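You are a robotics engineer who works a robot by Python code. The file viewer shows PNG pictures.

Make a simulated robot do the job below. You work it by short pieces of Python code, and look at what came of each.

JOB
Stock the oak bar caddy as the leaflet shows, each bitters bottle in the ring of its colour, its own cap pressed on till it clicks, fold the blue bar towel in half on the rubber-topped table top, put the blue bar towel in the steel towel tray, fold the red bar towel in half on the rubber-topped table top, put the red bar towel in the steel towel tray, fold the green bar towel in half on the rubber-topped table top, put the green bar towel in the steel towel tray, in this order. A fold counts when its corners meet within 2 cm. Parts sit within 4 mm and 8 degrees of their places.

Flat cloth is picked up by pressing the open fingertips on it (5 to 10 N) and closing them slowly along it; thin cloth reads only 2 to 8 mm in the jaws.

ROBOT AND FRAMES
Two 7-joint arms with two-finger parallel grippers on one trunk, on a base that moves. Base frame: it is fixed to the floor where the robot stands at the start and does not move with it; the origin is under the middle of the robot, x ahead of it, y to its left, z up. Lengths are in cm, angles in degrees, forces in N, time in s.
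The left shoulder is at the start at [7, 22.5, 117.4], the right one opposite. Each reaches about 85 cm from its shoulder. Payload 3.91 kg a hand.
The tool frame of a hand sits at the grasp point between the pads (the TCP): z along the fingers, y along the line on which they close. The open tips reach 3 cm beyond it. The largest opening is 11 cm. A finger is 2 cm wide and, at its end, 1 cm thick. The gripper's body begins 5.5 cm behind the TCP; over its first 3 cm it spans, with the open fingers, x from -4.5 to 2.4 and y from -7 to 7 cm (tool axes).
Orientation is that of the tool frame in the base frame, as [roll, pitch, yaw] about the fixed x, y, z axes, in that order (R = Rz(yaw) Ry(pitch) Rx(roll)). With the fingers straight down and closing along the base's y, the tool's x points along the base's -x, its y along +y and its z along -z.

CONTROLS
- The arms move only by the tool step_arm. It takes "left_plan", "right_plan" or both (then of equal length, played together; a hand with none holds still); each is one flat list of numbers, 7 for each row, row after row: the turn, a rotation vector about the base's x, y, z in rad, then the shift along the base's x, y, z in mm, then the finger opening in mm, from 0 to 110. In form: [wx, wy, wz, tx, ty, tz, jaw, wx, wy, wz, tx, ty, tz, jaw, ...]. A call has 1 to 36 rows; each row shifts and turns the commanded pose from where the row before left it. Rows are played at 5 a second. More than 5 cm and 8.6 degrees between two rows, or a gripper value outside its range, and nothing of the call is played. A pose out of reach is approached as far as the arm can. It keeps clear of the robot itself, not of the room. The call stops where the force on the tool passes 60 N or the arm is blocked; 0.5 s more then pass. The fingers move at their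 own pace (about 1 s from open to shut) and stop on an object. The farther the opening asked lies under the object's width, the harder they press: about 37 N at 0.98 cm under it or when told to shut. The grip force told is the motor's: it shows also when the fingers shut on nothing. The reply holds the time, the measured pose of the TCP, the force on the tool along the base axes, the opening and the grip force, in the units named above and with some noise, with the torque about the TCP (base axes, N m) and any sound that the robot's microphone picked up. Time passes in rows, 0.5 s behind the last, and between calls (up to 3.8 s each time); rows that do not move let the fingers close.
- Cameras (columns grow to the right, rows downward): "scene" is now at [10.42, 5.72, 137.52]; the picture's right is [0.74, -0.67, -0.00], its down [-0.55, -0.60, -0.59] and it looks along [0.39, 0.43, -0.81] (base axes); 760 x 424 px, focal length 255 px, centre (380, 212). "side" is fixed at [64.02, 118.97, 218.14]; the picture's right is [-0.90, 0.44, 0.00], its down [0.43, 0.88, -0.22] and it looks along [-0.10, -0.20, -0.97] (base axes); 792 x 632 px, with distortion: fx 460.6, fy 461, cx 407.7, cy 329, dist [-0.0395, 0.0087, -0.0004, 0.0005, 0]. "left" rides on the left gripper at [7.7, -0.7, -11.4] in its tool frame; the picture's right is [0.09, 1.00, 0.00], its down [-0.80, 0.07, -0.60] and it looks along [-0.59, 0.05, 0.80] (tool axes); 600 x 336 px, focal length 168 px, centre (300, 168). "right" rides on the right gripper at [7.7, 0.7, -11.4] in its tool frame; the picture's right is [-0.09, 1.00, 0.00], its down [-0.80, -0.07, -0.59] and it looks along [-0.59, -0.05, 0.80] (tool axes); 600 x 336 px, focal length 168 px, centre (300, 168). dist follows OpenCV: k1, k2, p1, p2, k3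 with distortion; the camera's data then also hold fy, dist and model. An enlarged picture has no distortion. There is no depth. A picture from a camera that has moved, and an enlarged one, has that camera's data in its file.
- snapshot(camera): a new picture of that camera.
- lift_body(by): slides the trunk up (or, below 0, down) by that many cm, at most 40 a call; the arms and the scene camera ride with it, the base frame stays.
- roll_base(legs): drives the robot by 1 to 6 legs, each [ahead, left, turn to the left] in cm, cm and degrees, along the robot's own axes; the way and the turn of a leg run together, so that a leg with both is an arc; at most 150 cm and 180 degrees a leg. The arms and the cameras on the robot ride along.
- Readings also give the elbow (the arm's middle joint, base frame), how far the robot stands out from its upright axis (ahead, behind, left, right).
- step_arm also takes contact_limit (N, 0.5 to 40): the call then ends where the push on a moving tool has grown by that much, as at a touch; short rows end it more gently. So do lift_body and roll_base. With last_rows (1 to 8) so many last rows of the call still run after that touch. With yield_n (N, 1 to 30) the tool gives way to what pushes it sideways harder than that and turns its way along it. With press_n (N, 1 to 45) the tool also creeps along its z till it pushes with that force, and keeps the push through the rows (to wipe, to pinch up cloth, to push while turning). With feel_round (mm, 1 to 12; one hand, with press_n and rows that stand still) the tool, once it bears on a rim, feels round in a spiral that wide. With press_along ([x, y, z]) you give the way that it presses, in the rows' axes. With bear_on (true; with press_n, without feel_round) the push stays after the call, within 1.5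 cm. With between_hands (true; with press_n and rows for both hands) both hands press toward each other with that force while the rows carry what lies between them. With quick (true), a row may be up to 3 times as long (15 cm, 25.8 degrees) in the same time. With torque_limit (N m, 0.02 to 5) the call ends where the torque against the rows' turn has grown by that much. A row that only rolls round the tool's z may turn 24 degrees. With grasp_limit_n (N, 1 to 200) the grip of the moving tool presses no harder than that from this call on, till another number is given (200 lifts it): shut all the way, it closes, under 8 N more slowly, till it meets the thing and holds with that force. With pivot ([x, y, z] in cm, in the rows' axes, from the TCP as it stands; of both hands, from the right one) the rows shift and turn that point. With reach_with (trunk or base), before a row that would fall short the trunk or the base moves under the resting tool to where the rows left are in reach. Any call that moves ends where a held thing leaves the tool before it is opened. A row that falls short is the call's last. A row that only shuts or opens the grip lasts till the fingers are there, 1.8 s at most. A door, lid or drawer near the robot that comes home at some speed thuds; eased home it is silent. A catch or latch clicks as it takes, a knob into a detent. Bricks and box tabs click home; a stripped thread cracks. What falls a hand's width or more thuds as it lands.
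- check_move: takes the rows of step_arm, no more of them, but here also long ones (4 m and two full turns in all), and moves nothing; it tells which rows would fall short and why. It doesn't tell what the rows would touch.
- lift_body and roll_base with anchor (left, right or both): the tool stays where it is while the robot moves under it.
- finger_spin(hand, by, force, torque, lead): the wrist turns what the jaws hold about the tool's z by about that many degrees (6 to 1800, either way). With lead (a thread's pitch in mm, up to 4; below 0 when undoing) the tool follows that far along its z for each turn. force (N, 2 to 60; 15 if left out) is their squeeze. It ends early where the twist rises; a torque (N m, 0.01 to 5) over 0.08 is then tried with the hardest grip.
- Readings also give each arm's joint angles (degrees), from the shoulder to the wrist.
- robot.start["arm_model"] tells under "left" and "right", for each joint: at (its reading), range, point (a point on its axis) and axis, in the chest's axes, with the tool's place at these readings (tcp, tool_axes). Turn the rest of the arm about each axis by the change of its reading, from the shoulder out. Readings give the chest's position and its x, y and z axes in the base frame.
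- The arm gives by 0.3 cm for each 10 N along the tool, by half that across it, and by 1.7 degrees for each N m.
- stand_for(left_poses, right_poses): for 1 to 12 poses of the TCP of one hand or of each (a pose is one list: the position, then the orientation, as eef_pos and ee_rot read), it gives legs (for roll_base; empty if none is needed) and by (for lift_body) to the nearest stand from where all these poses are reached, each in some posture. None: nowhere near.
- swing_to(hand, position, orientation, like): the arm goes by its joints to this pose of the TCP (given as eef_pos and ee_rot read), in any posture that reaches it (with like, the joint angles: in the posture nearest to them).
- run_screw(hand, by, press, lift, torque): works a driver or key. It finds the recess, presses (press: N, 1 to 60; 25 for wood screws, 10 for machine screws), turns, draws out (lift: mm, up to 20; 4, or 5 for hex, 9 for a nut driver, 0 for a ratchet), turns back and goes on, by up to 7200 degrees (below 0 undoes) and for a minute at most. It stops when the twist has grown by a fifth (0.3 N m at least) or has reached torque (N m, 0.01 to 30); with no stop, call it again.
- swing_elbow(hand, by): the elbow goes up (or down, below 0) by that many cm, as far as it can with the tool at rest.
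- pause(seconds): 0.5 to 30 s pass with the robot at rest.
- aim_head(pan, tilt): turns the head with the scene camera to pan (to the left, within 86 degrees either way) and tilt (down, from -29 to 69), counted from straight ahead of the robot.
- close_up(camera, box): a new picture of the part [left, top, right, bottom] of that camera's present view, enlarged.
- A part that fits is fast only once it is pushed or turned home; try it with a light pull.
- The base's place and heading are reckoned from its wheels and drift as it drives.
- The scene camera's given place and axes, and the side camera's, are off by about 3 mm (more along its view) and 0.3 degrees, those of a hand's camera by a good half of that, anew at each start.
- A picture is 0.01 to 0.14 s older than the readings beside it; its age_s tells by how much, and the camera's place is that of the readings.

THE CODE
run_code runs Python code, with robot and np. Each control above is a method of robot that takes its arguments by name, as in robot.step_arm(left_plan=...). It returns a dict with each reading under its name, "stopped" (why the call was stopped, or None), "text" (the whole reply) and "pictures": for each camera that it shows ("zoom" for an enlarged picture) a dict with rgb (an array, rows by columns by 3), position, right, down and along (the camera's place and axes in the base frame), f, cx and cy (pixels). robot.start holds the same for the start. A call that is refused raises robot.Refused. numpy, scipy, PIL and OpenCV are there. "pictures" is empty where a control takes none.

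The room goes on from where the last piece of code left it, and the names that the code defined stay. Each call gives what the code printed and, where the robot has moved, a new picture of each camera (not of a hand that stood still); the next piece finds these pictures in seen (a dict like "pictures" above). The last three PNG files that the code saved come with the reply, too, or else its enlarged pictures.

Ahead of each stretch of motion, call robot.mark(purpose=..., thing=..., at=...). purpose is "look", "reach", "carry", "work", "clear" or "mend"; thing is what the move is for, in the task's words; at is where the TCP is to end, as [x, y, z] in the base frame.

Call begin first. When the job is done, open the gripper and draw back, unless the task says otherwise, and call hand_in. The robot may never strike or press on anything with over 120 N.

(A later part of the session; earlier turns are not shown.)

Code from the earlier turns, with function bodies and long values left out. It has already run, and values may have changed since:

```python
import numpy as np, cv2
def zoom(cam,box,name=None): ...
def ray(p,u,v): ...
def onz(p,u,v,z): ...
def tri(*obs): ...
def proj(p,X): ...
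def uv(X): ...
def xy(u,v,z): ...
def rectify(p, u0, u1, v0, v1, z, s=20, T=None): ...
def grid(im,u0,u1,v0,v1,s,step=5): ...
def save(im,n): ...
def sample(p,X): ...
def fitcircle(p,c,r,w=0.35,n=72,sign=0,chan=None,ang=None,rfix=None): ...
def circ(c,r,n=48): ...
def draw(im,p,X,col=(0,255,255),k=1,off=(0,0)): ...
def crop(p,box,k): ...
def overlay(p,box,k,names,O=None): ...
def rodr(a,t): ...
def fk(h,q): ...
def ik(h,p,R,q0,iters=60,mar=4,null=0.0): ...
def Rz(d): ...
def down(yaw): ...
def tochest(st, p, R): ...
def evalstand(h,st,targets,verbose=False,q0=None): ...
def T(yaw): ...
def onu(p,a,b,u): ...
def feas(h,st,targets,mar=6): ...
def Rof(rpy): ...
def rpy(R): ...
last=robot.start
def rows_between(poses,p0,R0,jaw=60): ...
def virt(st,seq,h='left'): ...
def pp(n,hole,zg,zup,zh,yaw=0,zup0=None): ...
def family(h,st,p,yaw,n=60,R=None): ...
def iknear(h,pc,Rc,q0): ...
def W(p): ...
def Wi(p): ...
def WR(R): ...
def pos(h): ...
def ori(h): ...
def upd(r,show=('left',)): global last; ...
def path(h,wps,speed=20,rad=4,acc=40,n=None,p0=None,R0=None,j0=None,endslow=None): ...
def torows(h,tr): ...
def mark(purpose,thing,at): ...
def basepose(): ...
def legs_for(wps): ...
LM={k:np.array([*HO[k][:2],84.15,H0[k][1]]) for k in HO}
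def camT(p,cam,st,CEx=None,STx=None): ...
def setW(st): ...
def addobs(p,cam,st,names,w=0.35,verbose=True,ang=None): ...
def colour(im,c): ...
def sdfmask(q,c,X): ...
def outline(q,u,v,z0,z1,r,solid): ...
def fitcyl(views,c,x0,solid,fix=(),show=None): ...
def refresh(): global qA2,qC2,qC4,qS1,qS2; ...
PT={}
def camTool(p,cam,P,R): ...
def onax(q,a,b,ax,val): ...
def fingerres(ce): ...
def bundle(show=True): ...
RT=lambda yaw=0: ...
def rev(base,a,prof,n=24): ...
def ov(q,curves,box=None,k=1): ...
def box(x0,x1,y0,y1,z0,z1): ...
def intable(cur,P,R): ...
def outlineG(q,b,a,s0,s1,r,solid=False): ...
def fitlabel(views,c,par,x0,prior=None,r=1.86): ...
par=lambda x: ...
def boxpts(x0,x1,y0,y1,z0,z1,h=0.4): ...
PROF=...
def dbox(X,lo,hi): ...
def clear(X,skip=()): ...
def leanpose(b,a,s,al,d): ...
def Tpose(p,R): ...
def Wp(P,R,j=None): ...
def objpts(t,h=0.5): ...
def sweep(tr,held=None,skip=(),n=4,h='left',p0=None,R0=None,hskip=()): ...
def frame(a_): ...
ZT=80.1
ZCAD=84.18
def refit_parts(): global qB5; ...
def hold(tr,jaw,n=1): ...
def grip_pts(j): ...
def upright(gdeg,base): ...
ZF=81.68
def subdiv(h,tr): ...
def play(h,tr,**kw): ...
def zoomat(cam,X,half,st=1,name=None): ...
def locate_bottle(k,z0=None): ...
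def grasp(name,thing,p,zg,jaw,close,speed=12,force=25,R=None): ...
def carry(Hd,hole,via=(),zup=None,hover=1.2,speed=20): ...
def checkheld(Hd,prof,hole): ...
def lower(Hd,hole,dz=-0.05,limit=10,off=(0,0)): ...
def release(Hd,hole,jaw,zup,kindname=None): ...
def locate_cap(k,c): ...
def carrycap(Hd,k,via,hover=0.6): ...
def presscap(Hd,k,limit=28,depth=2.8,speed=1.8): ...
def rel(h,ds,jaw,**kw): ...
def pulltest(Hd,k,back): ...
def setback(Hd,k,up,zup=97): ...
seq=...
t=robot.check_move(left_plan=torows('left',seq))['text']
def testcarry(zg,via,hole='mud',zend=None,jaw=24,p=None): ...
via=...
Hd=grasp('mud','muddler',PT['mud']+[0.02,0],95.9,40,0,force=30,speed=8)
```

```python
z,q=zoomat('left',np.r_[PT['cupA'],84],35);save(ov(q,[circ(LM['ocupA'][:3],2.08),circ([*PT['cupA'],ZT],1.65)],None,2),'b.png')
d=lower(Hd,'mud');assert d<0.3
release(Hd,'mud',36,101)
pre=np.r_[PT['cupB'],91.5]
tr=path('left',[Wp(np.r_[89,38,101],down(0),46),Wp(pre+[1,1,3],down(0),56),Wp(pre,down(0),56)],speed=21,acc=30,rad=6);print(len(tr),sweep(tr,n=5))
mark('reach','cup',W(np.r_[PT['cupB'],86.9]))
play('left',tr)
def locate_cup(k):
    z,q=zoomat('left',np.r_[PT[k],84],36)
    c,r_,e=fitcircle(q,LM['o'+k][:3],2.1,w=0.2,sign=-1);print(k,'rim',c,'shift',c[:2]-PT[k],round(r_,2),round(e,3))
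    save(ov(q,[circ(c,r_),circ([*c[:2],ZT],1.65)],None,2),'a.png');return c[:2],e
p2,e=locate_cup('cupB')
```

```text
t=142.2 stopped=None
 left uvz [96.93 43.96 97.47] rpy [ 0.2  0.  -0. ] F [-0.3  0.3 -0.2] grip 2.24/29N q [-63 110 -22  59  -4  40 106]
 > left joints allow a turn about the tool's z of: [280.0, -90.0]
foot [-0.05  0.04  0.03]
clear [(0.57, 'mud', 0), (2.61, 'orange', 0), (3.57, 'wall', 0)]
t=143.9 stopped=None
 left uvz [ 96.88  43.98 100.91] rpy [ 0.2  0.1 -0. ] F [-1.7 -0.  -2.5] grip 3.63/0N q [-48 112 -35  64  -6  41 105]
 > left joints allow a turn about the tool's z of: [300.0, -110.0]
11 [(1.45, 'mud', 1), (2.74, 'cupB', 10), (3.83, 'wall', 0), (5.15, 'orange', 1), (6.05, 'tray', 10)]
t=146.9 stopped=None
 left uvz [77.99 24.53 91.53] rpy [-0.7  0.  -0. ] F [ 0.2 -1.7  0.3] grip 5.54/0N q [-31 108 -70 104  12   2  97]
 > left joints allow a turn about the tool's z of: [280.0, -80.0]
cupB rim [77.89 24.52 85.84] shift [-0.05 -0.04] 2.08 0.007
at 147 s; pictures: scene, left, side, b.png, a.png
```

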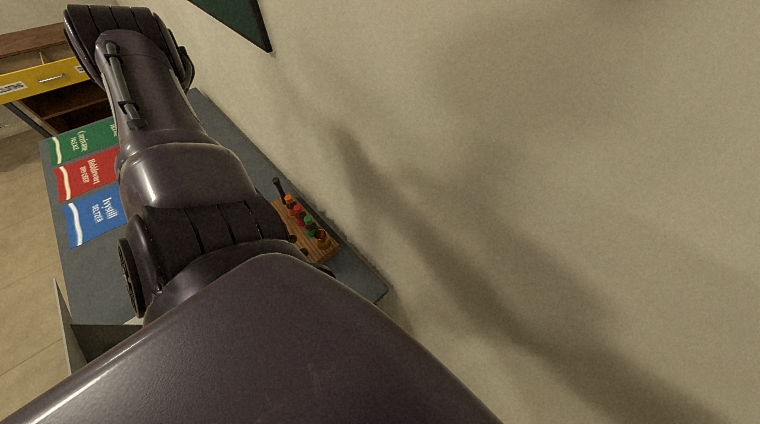

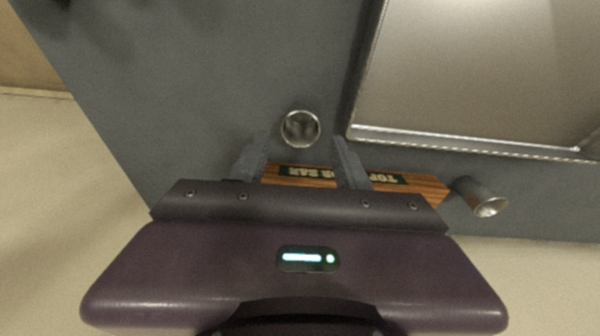

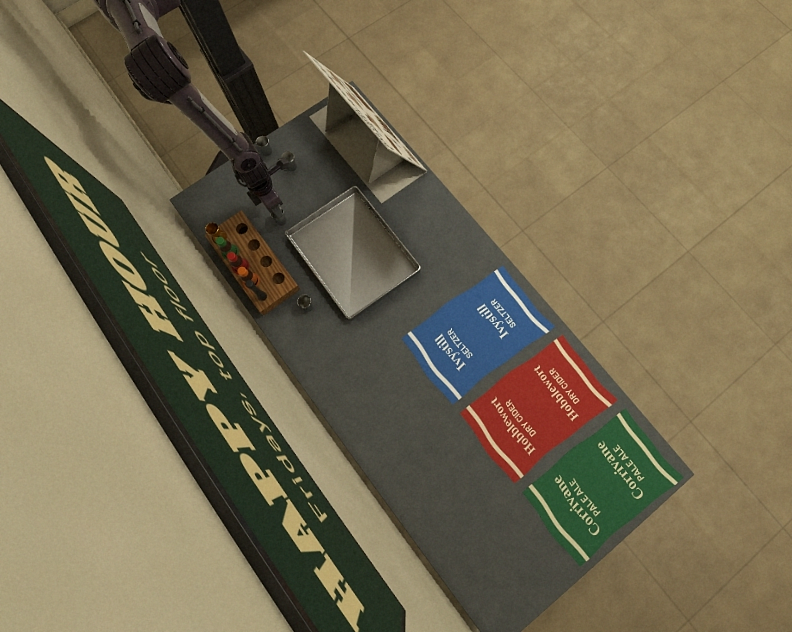

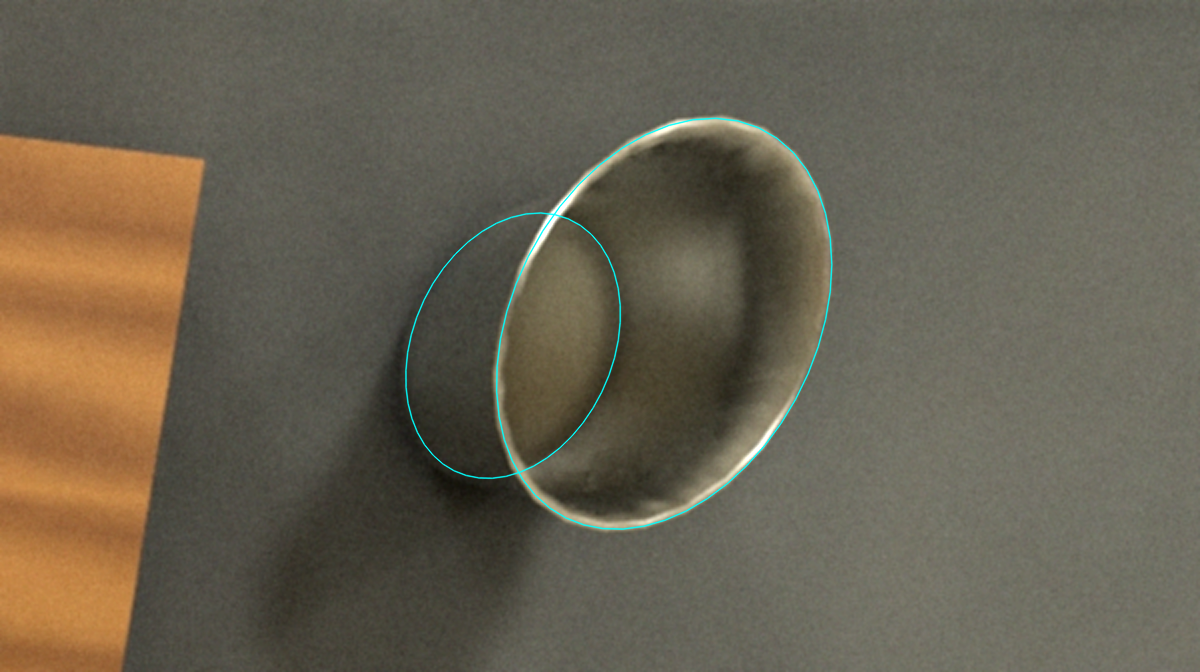

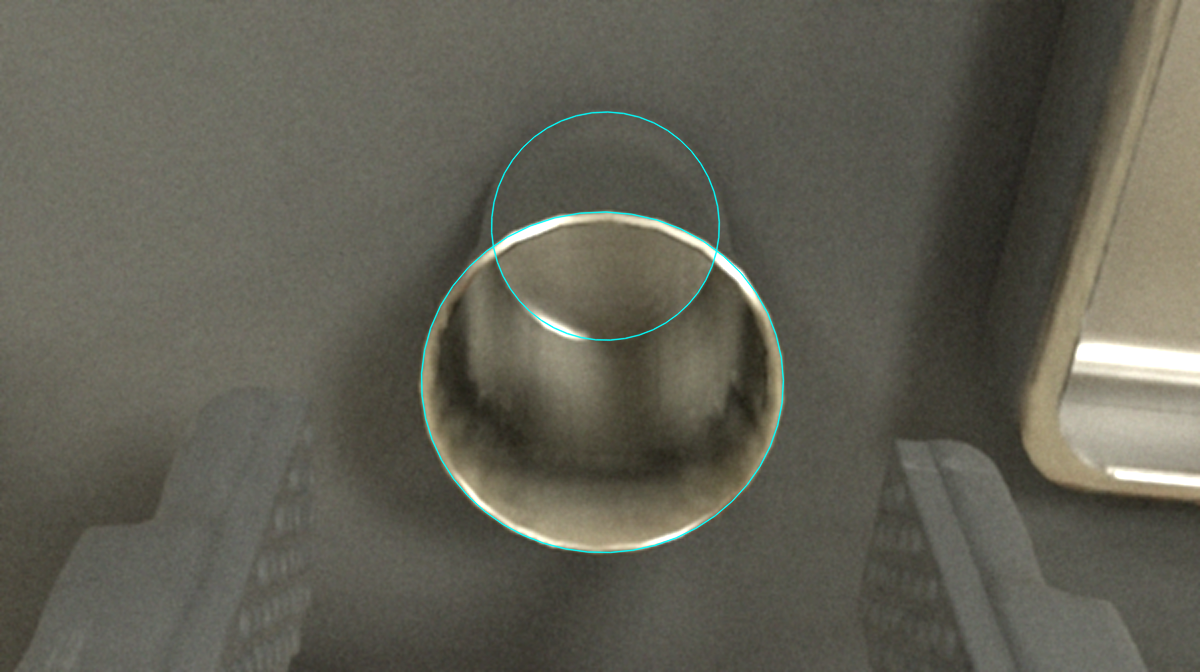

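```python
def cupseq(k,hole,zg=86.9):
    foot=zg-ZT
    return [Wp(np.r_[PT[k],91],down(0),50),Wp(np.r_[PT[k],zg],down(0),50),Wp(np.r_[PT[k],93],down(0),50),Wp(np.r_[LM[hole][:2],ZCAD+3+foot],down(0),50),Wp(np.r_[LM[hole][:2],ZF+foot-0.5],down(0),50),Wp(np.r_[LM[hole][:2],92],down(0),50)]
for order in ((('cupB','c2'),('cupD','c3'),('cupC','c4')),(('cupB','c4'),('cupD','c3'),('cupC','c2'))):
    t=robot.check_move(left_plan=torows('left',sum([cupseq(*o) for o in order],[])))['text'];print(t[:220])
t=robot.check_move(left_plan=torows('left',cupseq('cupB','c2')))['text'];assert 'every row' in t
Hd=grasp('cupB','cup',p2*0.7+PT['cupB']*0.3,86.9,54,20,force=18,speed=10)
carry(Hd,'c2',via=[(78.3,24.9,93.5)])
z=checkheld(Hd,[(0,1.65),(5.75,2.08)],'c2')
```

```text
every row is in reach
every row is in reach
clear [(2.43, 'tray', 4), (3.8, 'table', 4), (7.19, 'caddy', 3)]
t=149.3 stopped=None
 left uvz [77.91 24.53 86.9 ] rpy [ 0.2 -0.1 -0.1] F [-2.2  1.3 -1.1] grip 3.92/14N q [-30  98 -66  97   7   0  94]
 > left joints allow a turn about the tool's z of: [270.0, -80.0]
in hand [ 0.01 -0.02  6.8 ]
10 clear [(1.2, 'held-caddy', 9), (3.18, 'tray', 0), (3.85, 'held-orange', 9), (4.02, 'table', 0)]
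t=151.8 stopped=None
 left uvz [89.74 35.37 92.14] rpy [ 0.2 -0.1 -0.1] F [-0.1  1.7 -1.5] grip 3.92/18N q [-32 103 -47  81 -11  20  96]
 > left joints allow a turn about the tool's z of: [290.0, -80.0]
foot off [0.05 0.1  1.16]
at 152 s; pictures: scene, left, side, a.png
```

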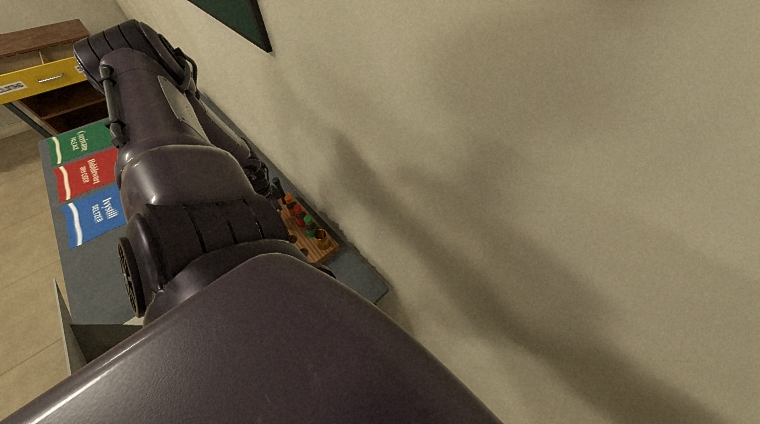

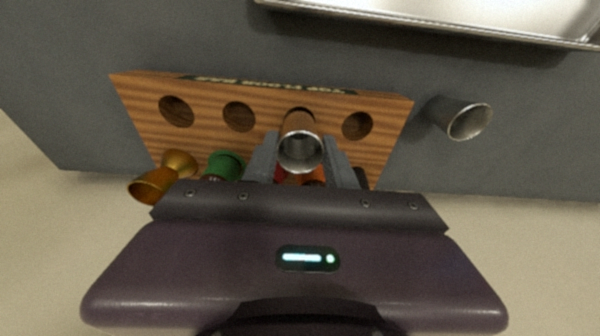

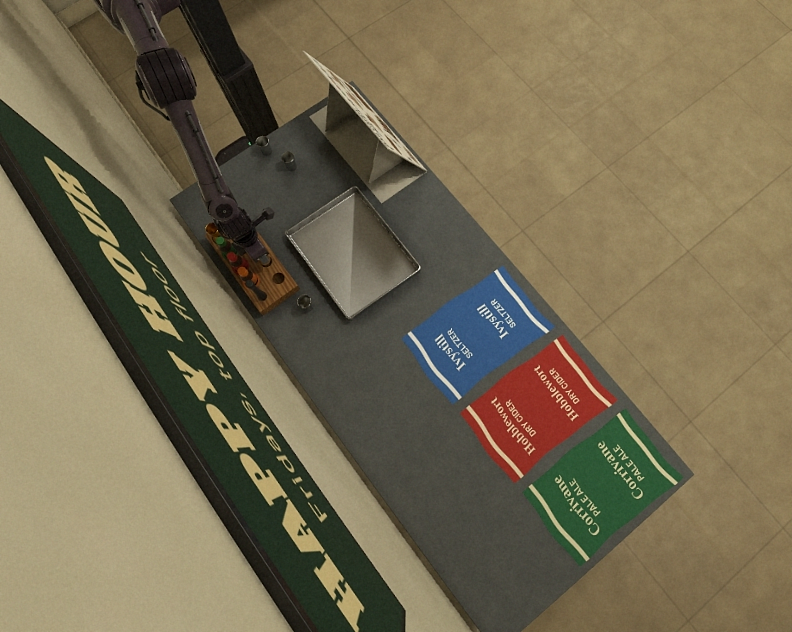

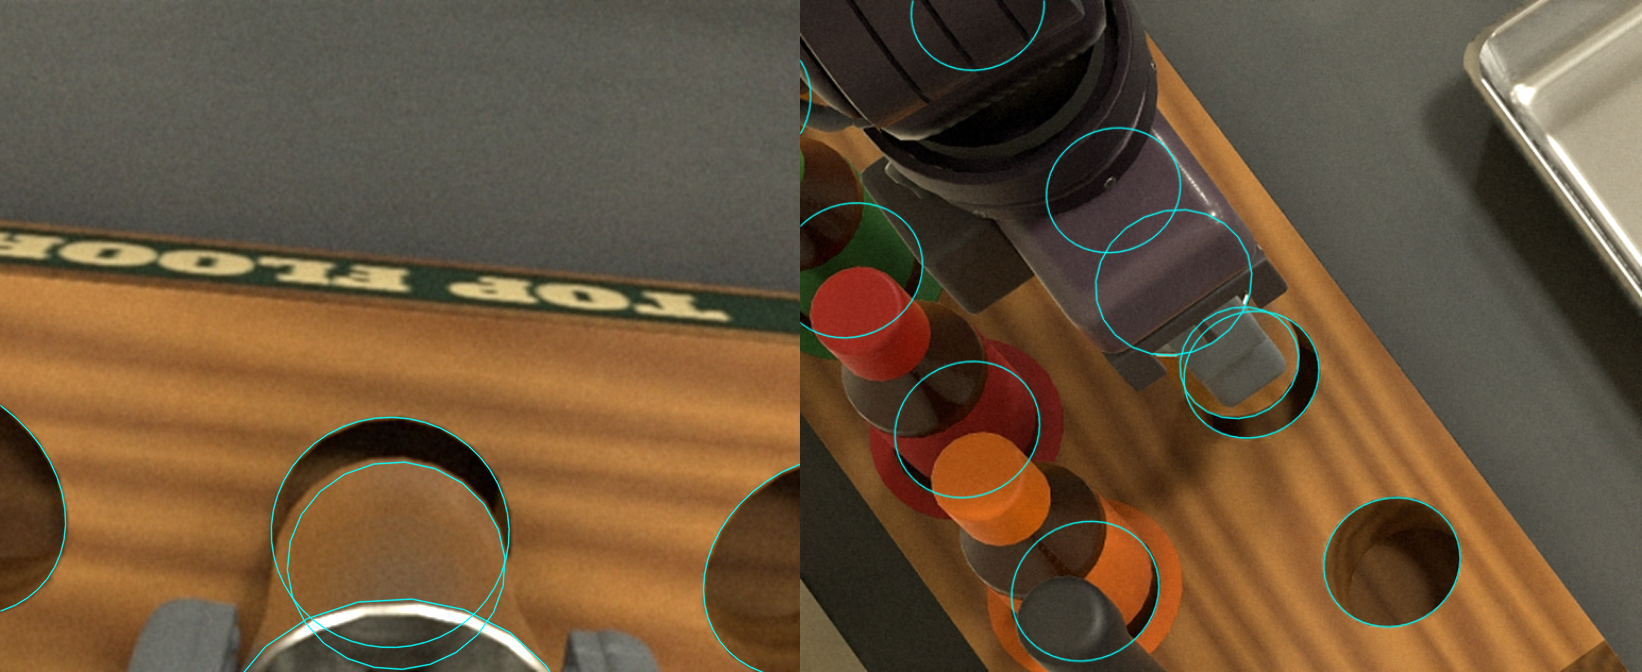

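```python
d=lower(Hd,'c2',off=(0.02,0.04));assert d<0.3
release(Hd,'c2',50,92)
def tocup(k,via):
    pre=np.r_[PT[k],91.3]
    tr=path('left',[Wp(np.array(x,float),down(0),54) for x in via]+[Wp(pre,down(0),56)],speed=21,acc=30,rad=8);cl=sweep(tr,n=4);print(len(tr),cl);assert cl[0][0]>0.8
    mark('reach','cup',W(np.r_[PT[k],86.9]));play('left',tr)
tocup('cupD',[(76,22,94)])
p2,e=locate_cup('cupD')
```

```text
t=154.0 stopped=None
 left uvz [89.72 35.33 88.48] rpy [-0.1  0.3  0.3] F [-0.9  1.7  2.9] grip 3.92/18N q [-32  92 -37  73 -22  18  86]
 > left joints allow a turn about the tool's z of: [270.0, -80.0]
foot [-0.02  0.02  0.  ]
clear [(0.37, 'cupB', 1), (1.29, 'caddy', 0), (3.7, 'orange', 0)]
t=155.7 stopped=None
 left uvz [89.67 35.27 91.96] rpy [ 0.1 -0.1 -0. ] F [-1.8  0.4 -1.7] grip 5.02/0N q [-35 103 -45  81 -10  20  96]
 > left joints allow a turn about the tool's z of: [280.0, -80.0]
13 [(1.58, 'cupB', 0), (2.55, 'cupD', 12), (4.65, 'red', 0), (4.67, 'orange', 0)]
t=159.0 stopped=None
 left uvz [64.08 10.24 91.33] rpy [ 0.2  0.1 -0. ] F [-1.1  1.3 -0.1] grip 5.61/0N q [-40  93 -84 117  37 -20  77]
 > left joints allow a turn about the tool's z of: [250.0, -90.0]
cupD rim [64.02 10.24 85.84] shift [-0.03 -0.04] 2.09 0.007
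at 159 s; pictures: scene, left, side, a.png
```

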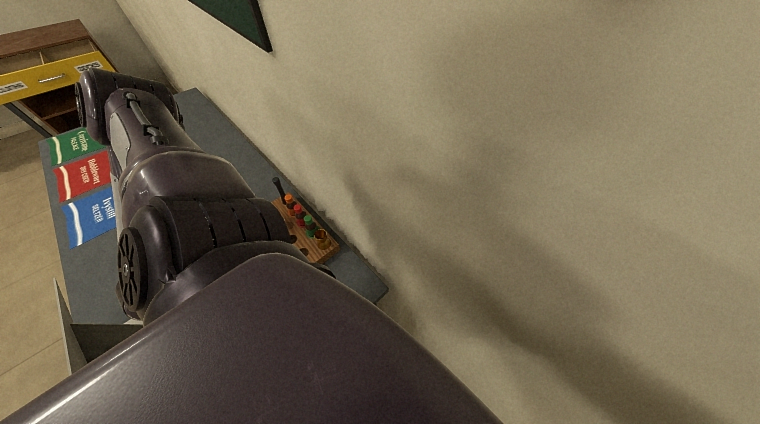

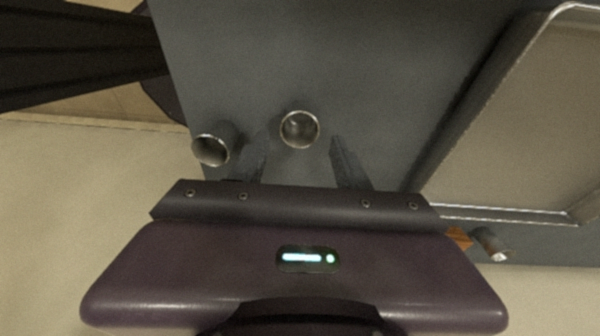

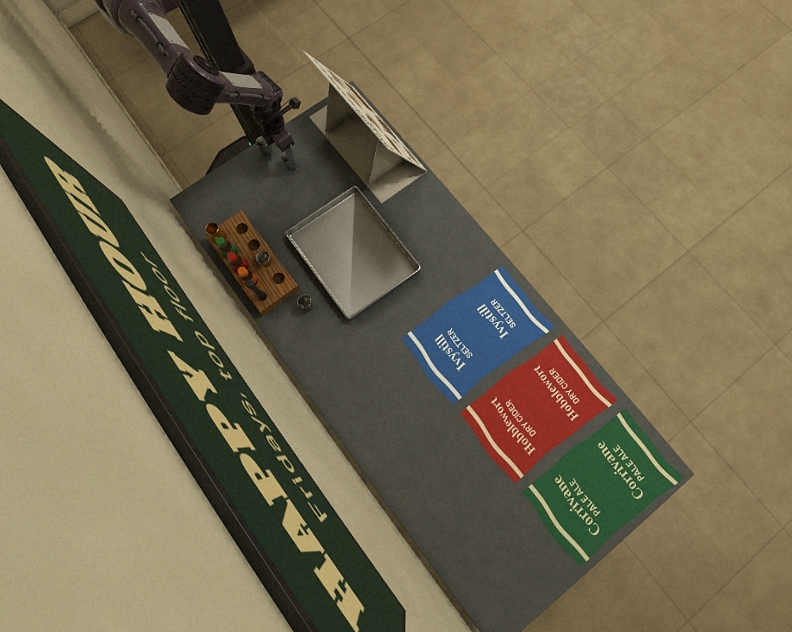

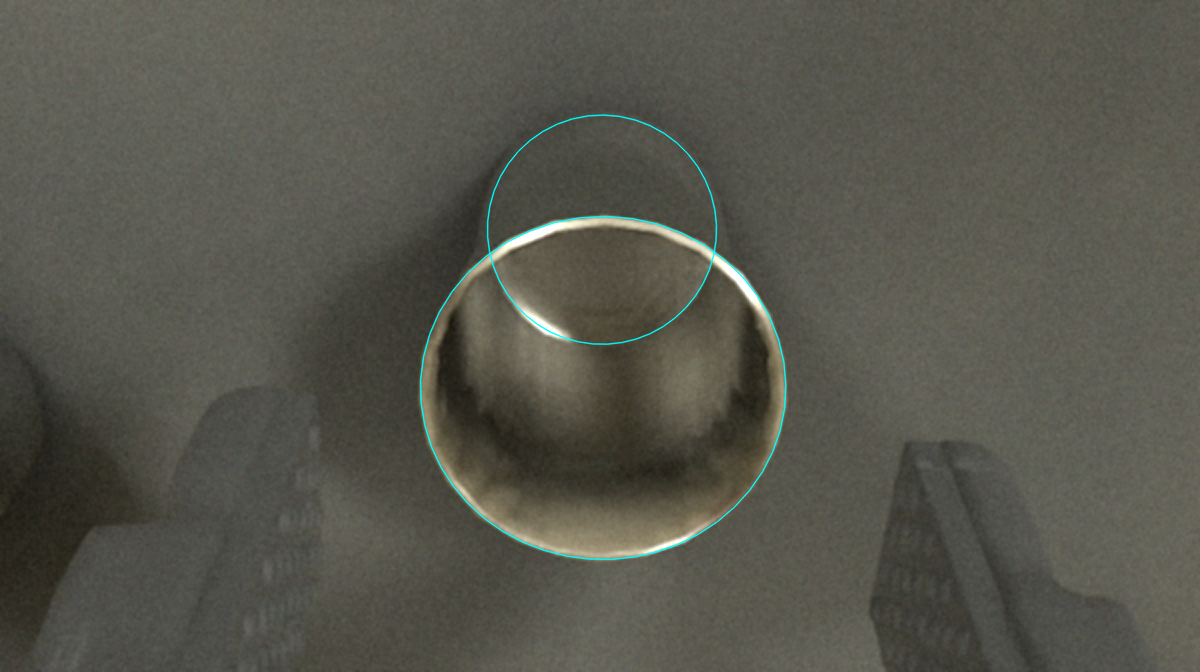

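```python
t=robot.check_move(left_plan=torows('left',cupseq('cupD','c3')))['text'];print(t);assert 'every row' in t
Hd=grasp('cupD','cup',p2*0.7+PT['cupD']*0.3,86.9,54,20,force=18,speed=10)
carry(Hd,'c3',via=[(64.6,10.7,91),(74,17.5,94.2)])
z=checkheld(Hd,[(0,1.65),(5.75,2.08)],'c3')
```

```text
every row is in reach
clear [(3.8, 'table', 4), (4.02, 'cupC', 4), (9.13, 'leaflet', 2)]
t=161.8 stopped=None
 left uvz [64.05 10.28 86.87] rpy [-0.1 -0.4 -0. ] F [-1.9  0.3 -0.6] grip 4.07/18N q [-38  86 -81 109  32 -20  78]
 > left joints allow a turn about the tool's z of: [250.0, -90.0]
in hand [ 0.07 -0.02  6.77]
14 clear [(1.2, 'held-caddy', 13), (2.46, 'cupB', 13), (3.06, 'held-cupB', 13), (3.84, 'held-green', 13)]
t=165.5 stopped=None
 left uvz [89.74 28.31 92.09] rpy [-0.   0.3 -0. ] F [0.1 1.5 0.1] grip 4.07/17N q [-34 108 -47  95  -8  10 101]
 > left joints allow a turn about the tool's z of: [290.0, -80.0]
foot off [-0.06  0.01  1.14]
at 166 s; pictures: scene, left, side, a.png
```

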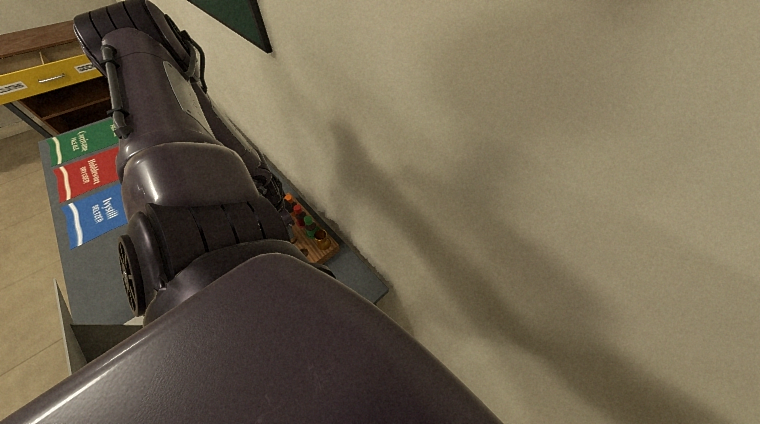

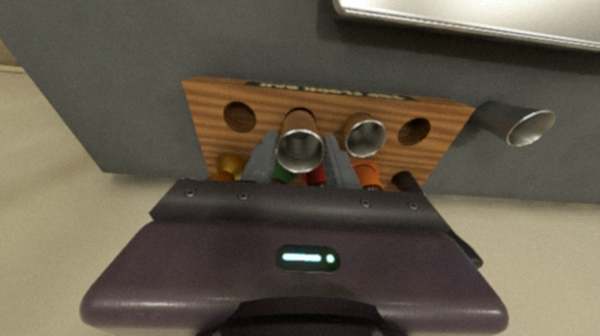

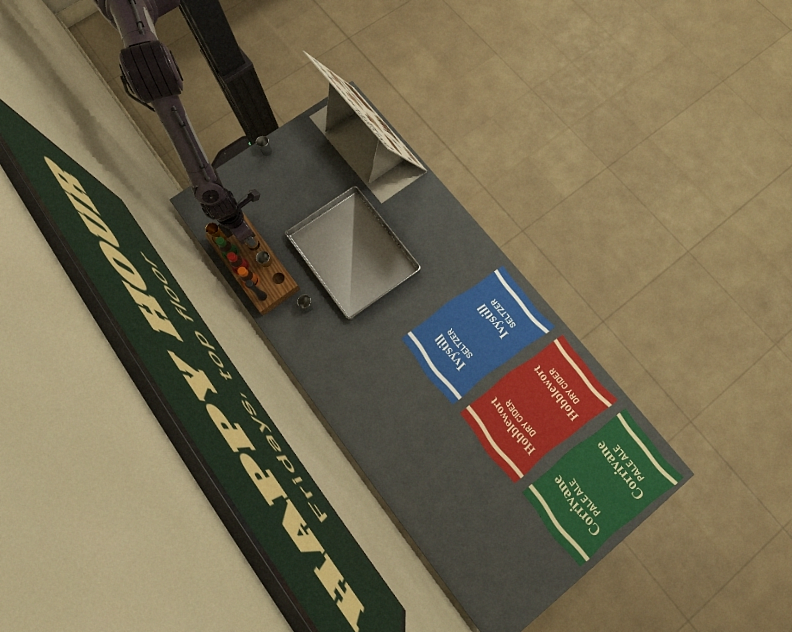

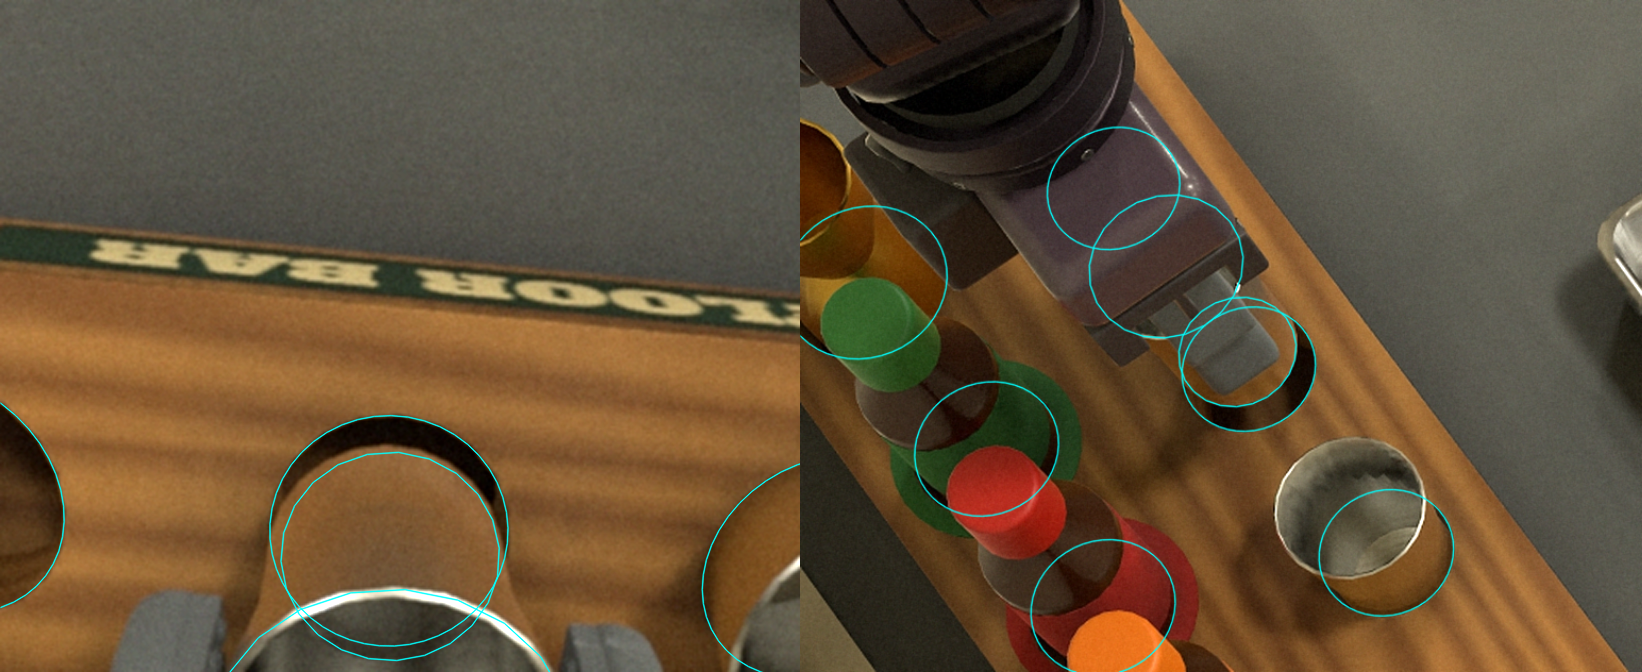

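```python
d=lower(Hd,'c3',off=(0.06,0.02));assert d<0.3
release(Hd,'c3',50,92)
tocup('cupC',[(78,14,93.5)])
p2,e=locate_cup('cupC')
```

```text
t=167.8 stopped=None
 left uvz [89.84 28.34 88.48] rpy [-0.   0.2 -0. ] F [0.3 0.8 0.7] grip 4.07/18N q [-35  99 -40  89 -15   8  95]
 > left joints allow a turn about the tool's z of: [280.0, -80.0]
foot [0.05 0.04 0.03]
clear [(0.36, 'cupD', 1), (0.79, 'cupB', 0), (1.3, 'caddy', 0)]
t=169.5 stopped=None
 left uvz [89.76 28.31 91.94] rpy [-0.2  0.1 -0. ] F [-0.8  1.7 -0.8] grip 4.97/0N q [-33 108 -48  95  -8  10 101]
 > left joints allow a turn about the tool's z of: [290.0, -80.0]
13 [(1.54, 'cupD', 0), (2.13, 'cupB', 0), (2.53, 'cupC', 11), (4.53, 'red', 0)]
t=173.2 stopped=None
 left uvz [67.46  0.19 91.26] rpy [ 0.  -0.5 -0. ] F [-0.2 -0.2 -0.9] grip 5.59/0N q [-42  84 -76 127  37 -36  65]
 > left joints allow a turn about the tool's z of: [230.0, -100.0]
cupC rim [67.38  0.15 85.84] shift [-0.04 -0.05] 2.08 0.007
at 173 s; pictures: scene, left, side, a.png
```

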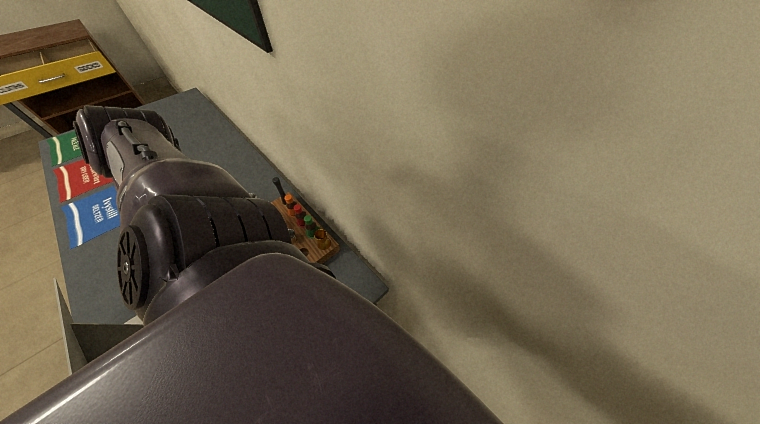

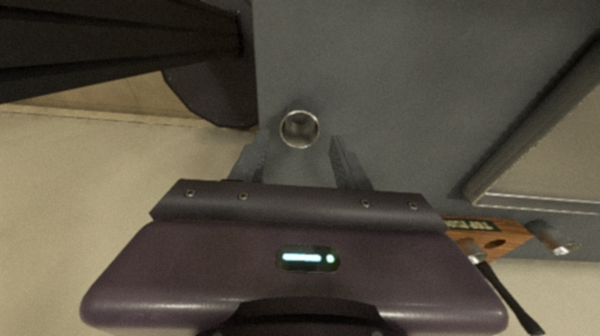

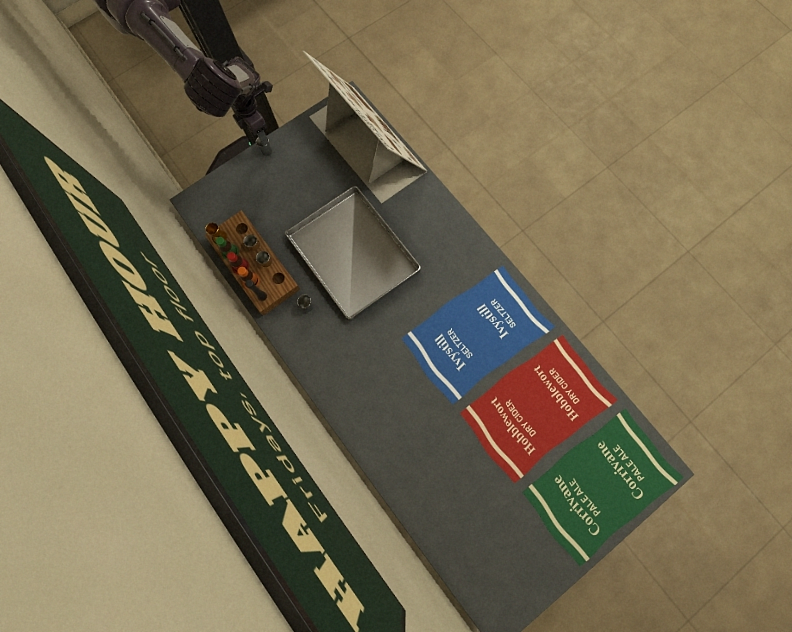

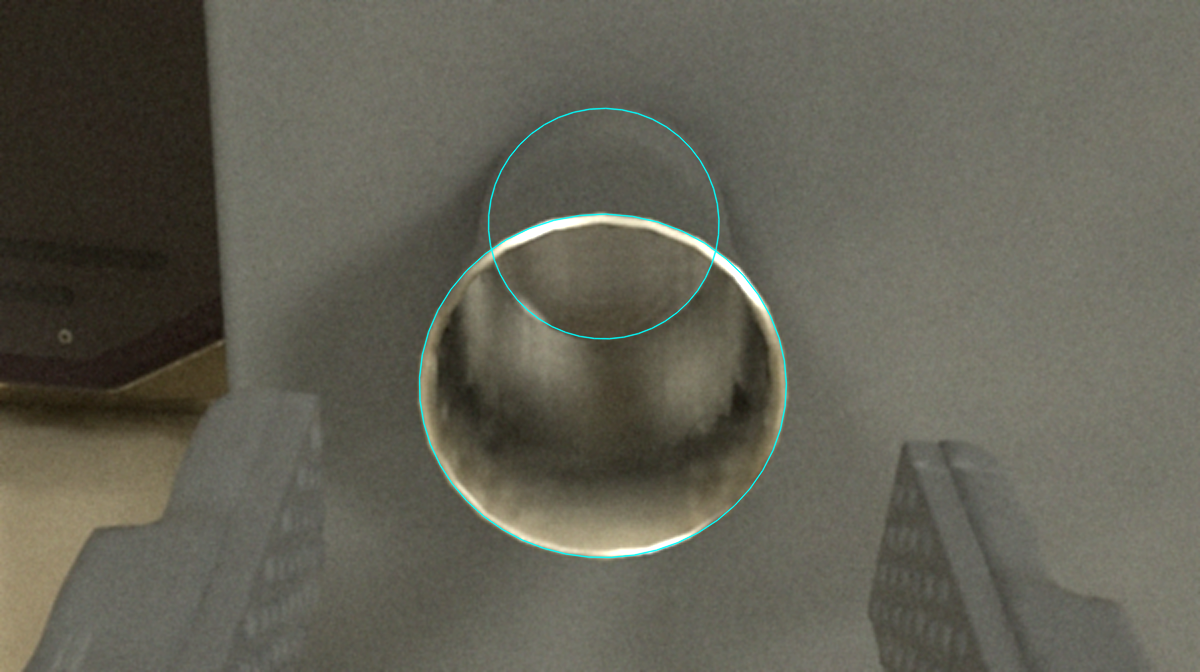

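```python
t=robot.check_move(left_plan=torows('left',cupseq('cupC','c4')))['text'];print(t);assert 'every row' in t
Hd=grasp('cupC','cup',p2,86.9,54,20,force=18,speed=10)
carry(Hd,'c4',via=[(68,0.8,91),(77,9.5,94.2)])
z=checkheld(Hd,[(0,1.68),(5.75,2.08)],'c4')
```

```text
every row is in reach
clear [(3.8, 'table', 4), (12.44, 'leaflet', 0), (20.94, 'caddy', 4)]
t=175.7 stopped=None
 left uvz [67.39  0.13 86.95] rpy [-0.   0.3 -0. ] F [-0.6  0.3  0.3] grip 4.07/17N q [-39  78 -74 119  29 -36  69]
 > left joints allow a turn about the tool's z of: [240.0, -110.0]
in hand [-0.03  0.02  6.85]
13 clear [(1.2, 'held-caddy', 12), (2.52, 'cupD', 12), (3.06, 'held-cupD', 12), (3.39, 'held-jig', 12)]
t=179.2 stopped=None
 left uvz [89.58 21.36 92.23] rpy [ 0.3  0.  -0. ] F [-1.2  0.9 -1.4] grip 4.07/17N q [-32 110 -47 108  -9  -1 104]
 > left joints allow a turn about the tool's z of: [290.0, -70.0]
foot off [-0.07  0.09  1.2 ]
at 179 s; pictures: scene, left, side, a.png
```

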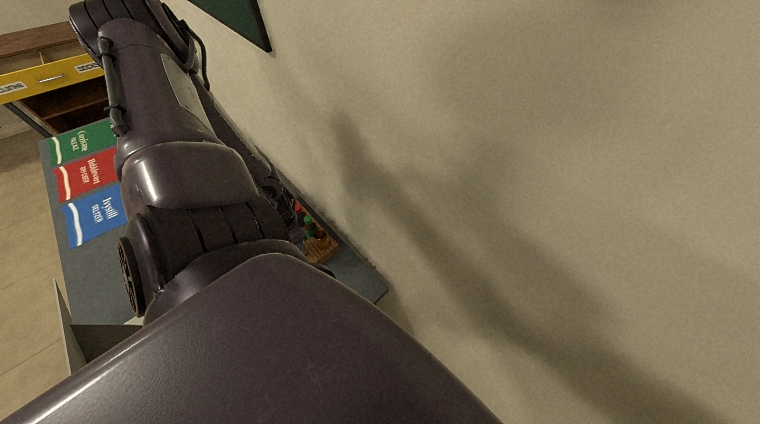

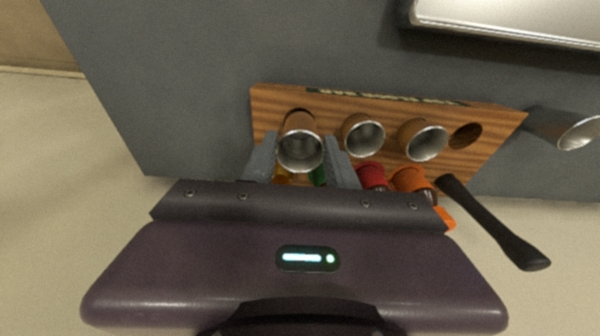

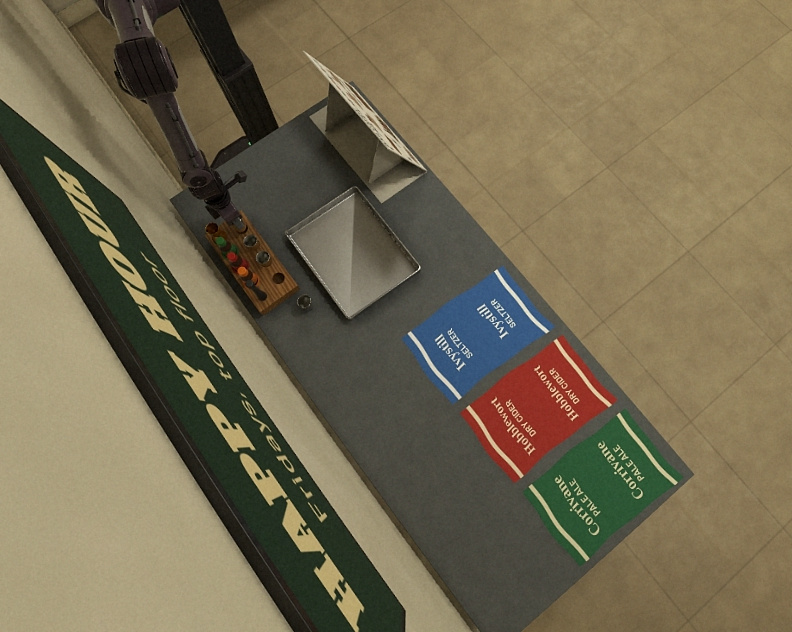

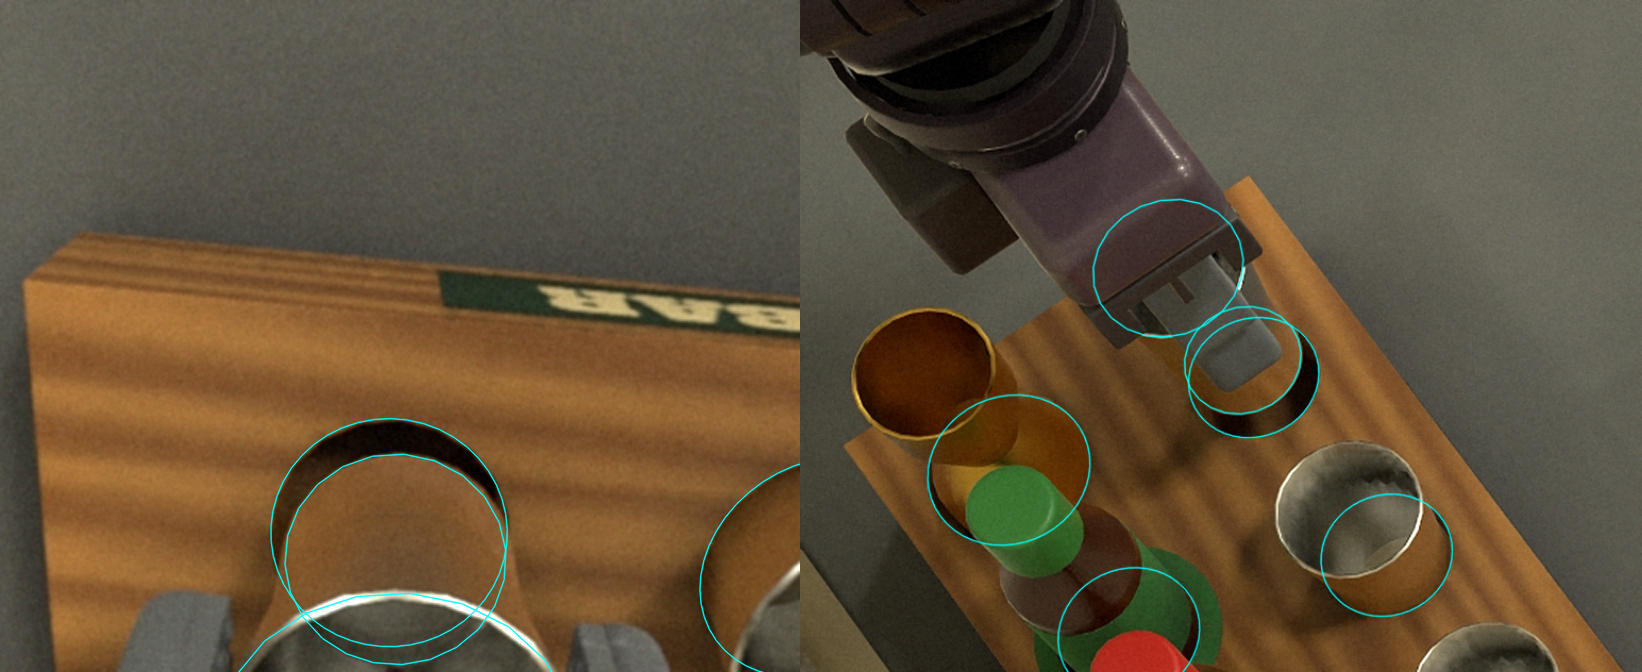

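```python
d=lower(Hd,'c4',off=(0.04,0.02));assert d<0.3
release(Hd,'c4',50,92.5)
P,R=Tpose(pos('left'),ori('left'))
for dz in (10,12,14,16,18,20):
    sh=np.array([0,0,dz])
    seq=[Wp(P+sh*t,down(0),50) for t in (0.33,0.66,1)]+[(p+sh,R_,j) for p,R_,j in [Wp(np.r_[87.5,38,94],down(0),50)]+cupseq('cupA','c1')]
    print(dz,robot.check_move(left_plan=torows('left',seq))['text'][:150])
```

```text
t=181.5 stopped=None
 left uvz [89.72 21.3  88.56] rpy [ 0.  -0.2 -0.1] F [-0.4  1.8  1.7] grip 4.07/17N q [-34 101 -42 102 -14  -2  99]
 > left joints allow a turn about the tool's z of: [280.0, -70.0]
foot [ 0.09 -0.01  0.03]
clear [(0.4, 'cupC', 0), (0.88, 'cupD', 0), (1.38, 'caddy', 0)]
t=183.1 stopped=None
 left uvz [89.7  21.31 92.4 ] rpy [-0.3  0.2 -0.1] F [ 0.2 -0.4 -1.4] grip 4.97/0N q [-31 110 -48 108 -10   0 104]
 > left joints allow a turn about the tool's z of: [290.0, -70.0]
10 left hand would fall short: row 6 (row 6: the arm is stretched; short by 1.1 cm and 0.0 degrees; another posture of the arm reaches the last pose; wit
12 every row is in reach
14 every row is in reach
16 every row is in reach
18 every row is in reach
20 every row is in reach
at 183 s; pictures: scene, left, side
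```

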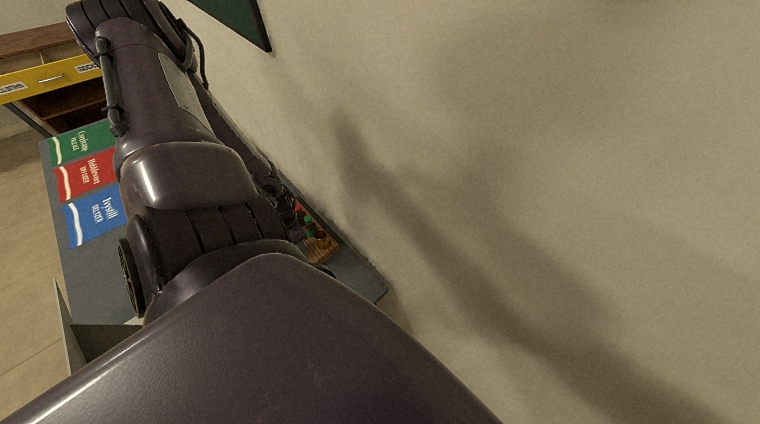

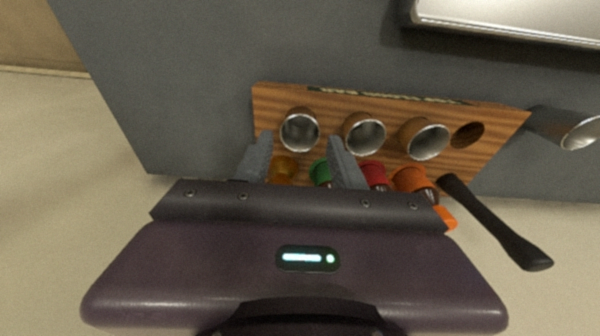

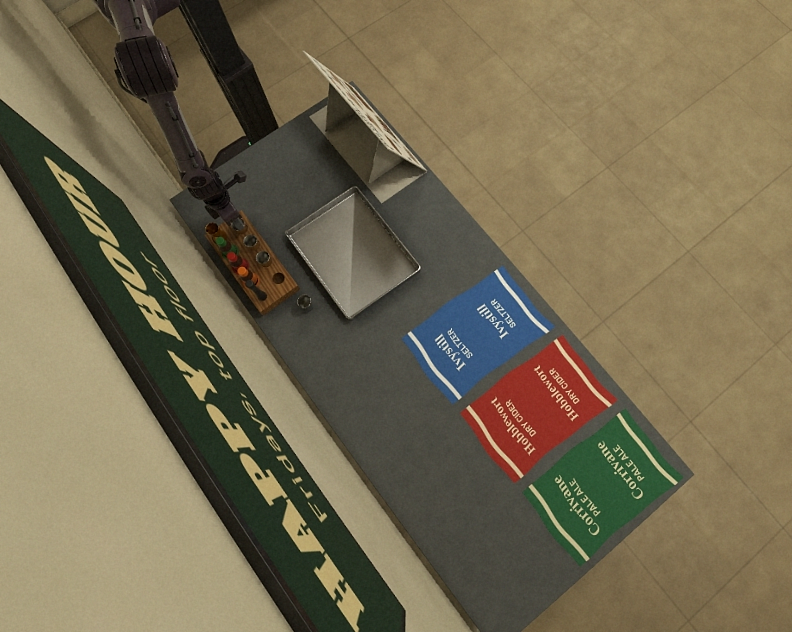

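```python
mark('reach','cup',W(np.r_[PT['cupA'],86.9]))
upd(robot.lift_body(by=-15,anchor='left'),('left','right'));print(last['chest position'],Wi(last['left_elbow']))
tocup('cupA',[(87.3,36,94)])
p2,e=locate_cup('cupA')
```

```text
t=185.8 stopped=None
 left uvz [89.7  21.27 92.46] rpy [-0.4  0.2 -0. ] F [-1.3  0.1 -0.9] grip 4.97/0N q [-17 142 -64 126   0  13 111]
 right uvz [ 86.5  -76.98  91.96] rpy [ 0.1  0.1 89.4] F [-1.3 -0.5 -0.1] grip 11.00/0N q [ 41 131 -85 134 -44  -1   5]
[76.09, -14.24, 125.12] [ 86.33  12.27 146.2 ]
12 [(2.08, 'cupC', 0), (2.14, 'cupD', 1), (2.53, 'cupA', 11), (2.74, 'cupB', 6)]
t=189.4 stopped=None
 left uvz [87.78 53.81 91.25] rpy [0.1 0.  0.3] F [-0.3  1.6 -0.6] grip 5.68/0N q [-46 100 -40  38  -6  59  94]
 > left joints allow a turn about the tool's z of: [290.0, -100.0]
cupA rim [87.7  53.82 85.84] shift [0.02 0.01] 2.09 0.007
at 189 s; pictures: scene, right, left, side, a.png
```

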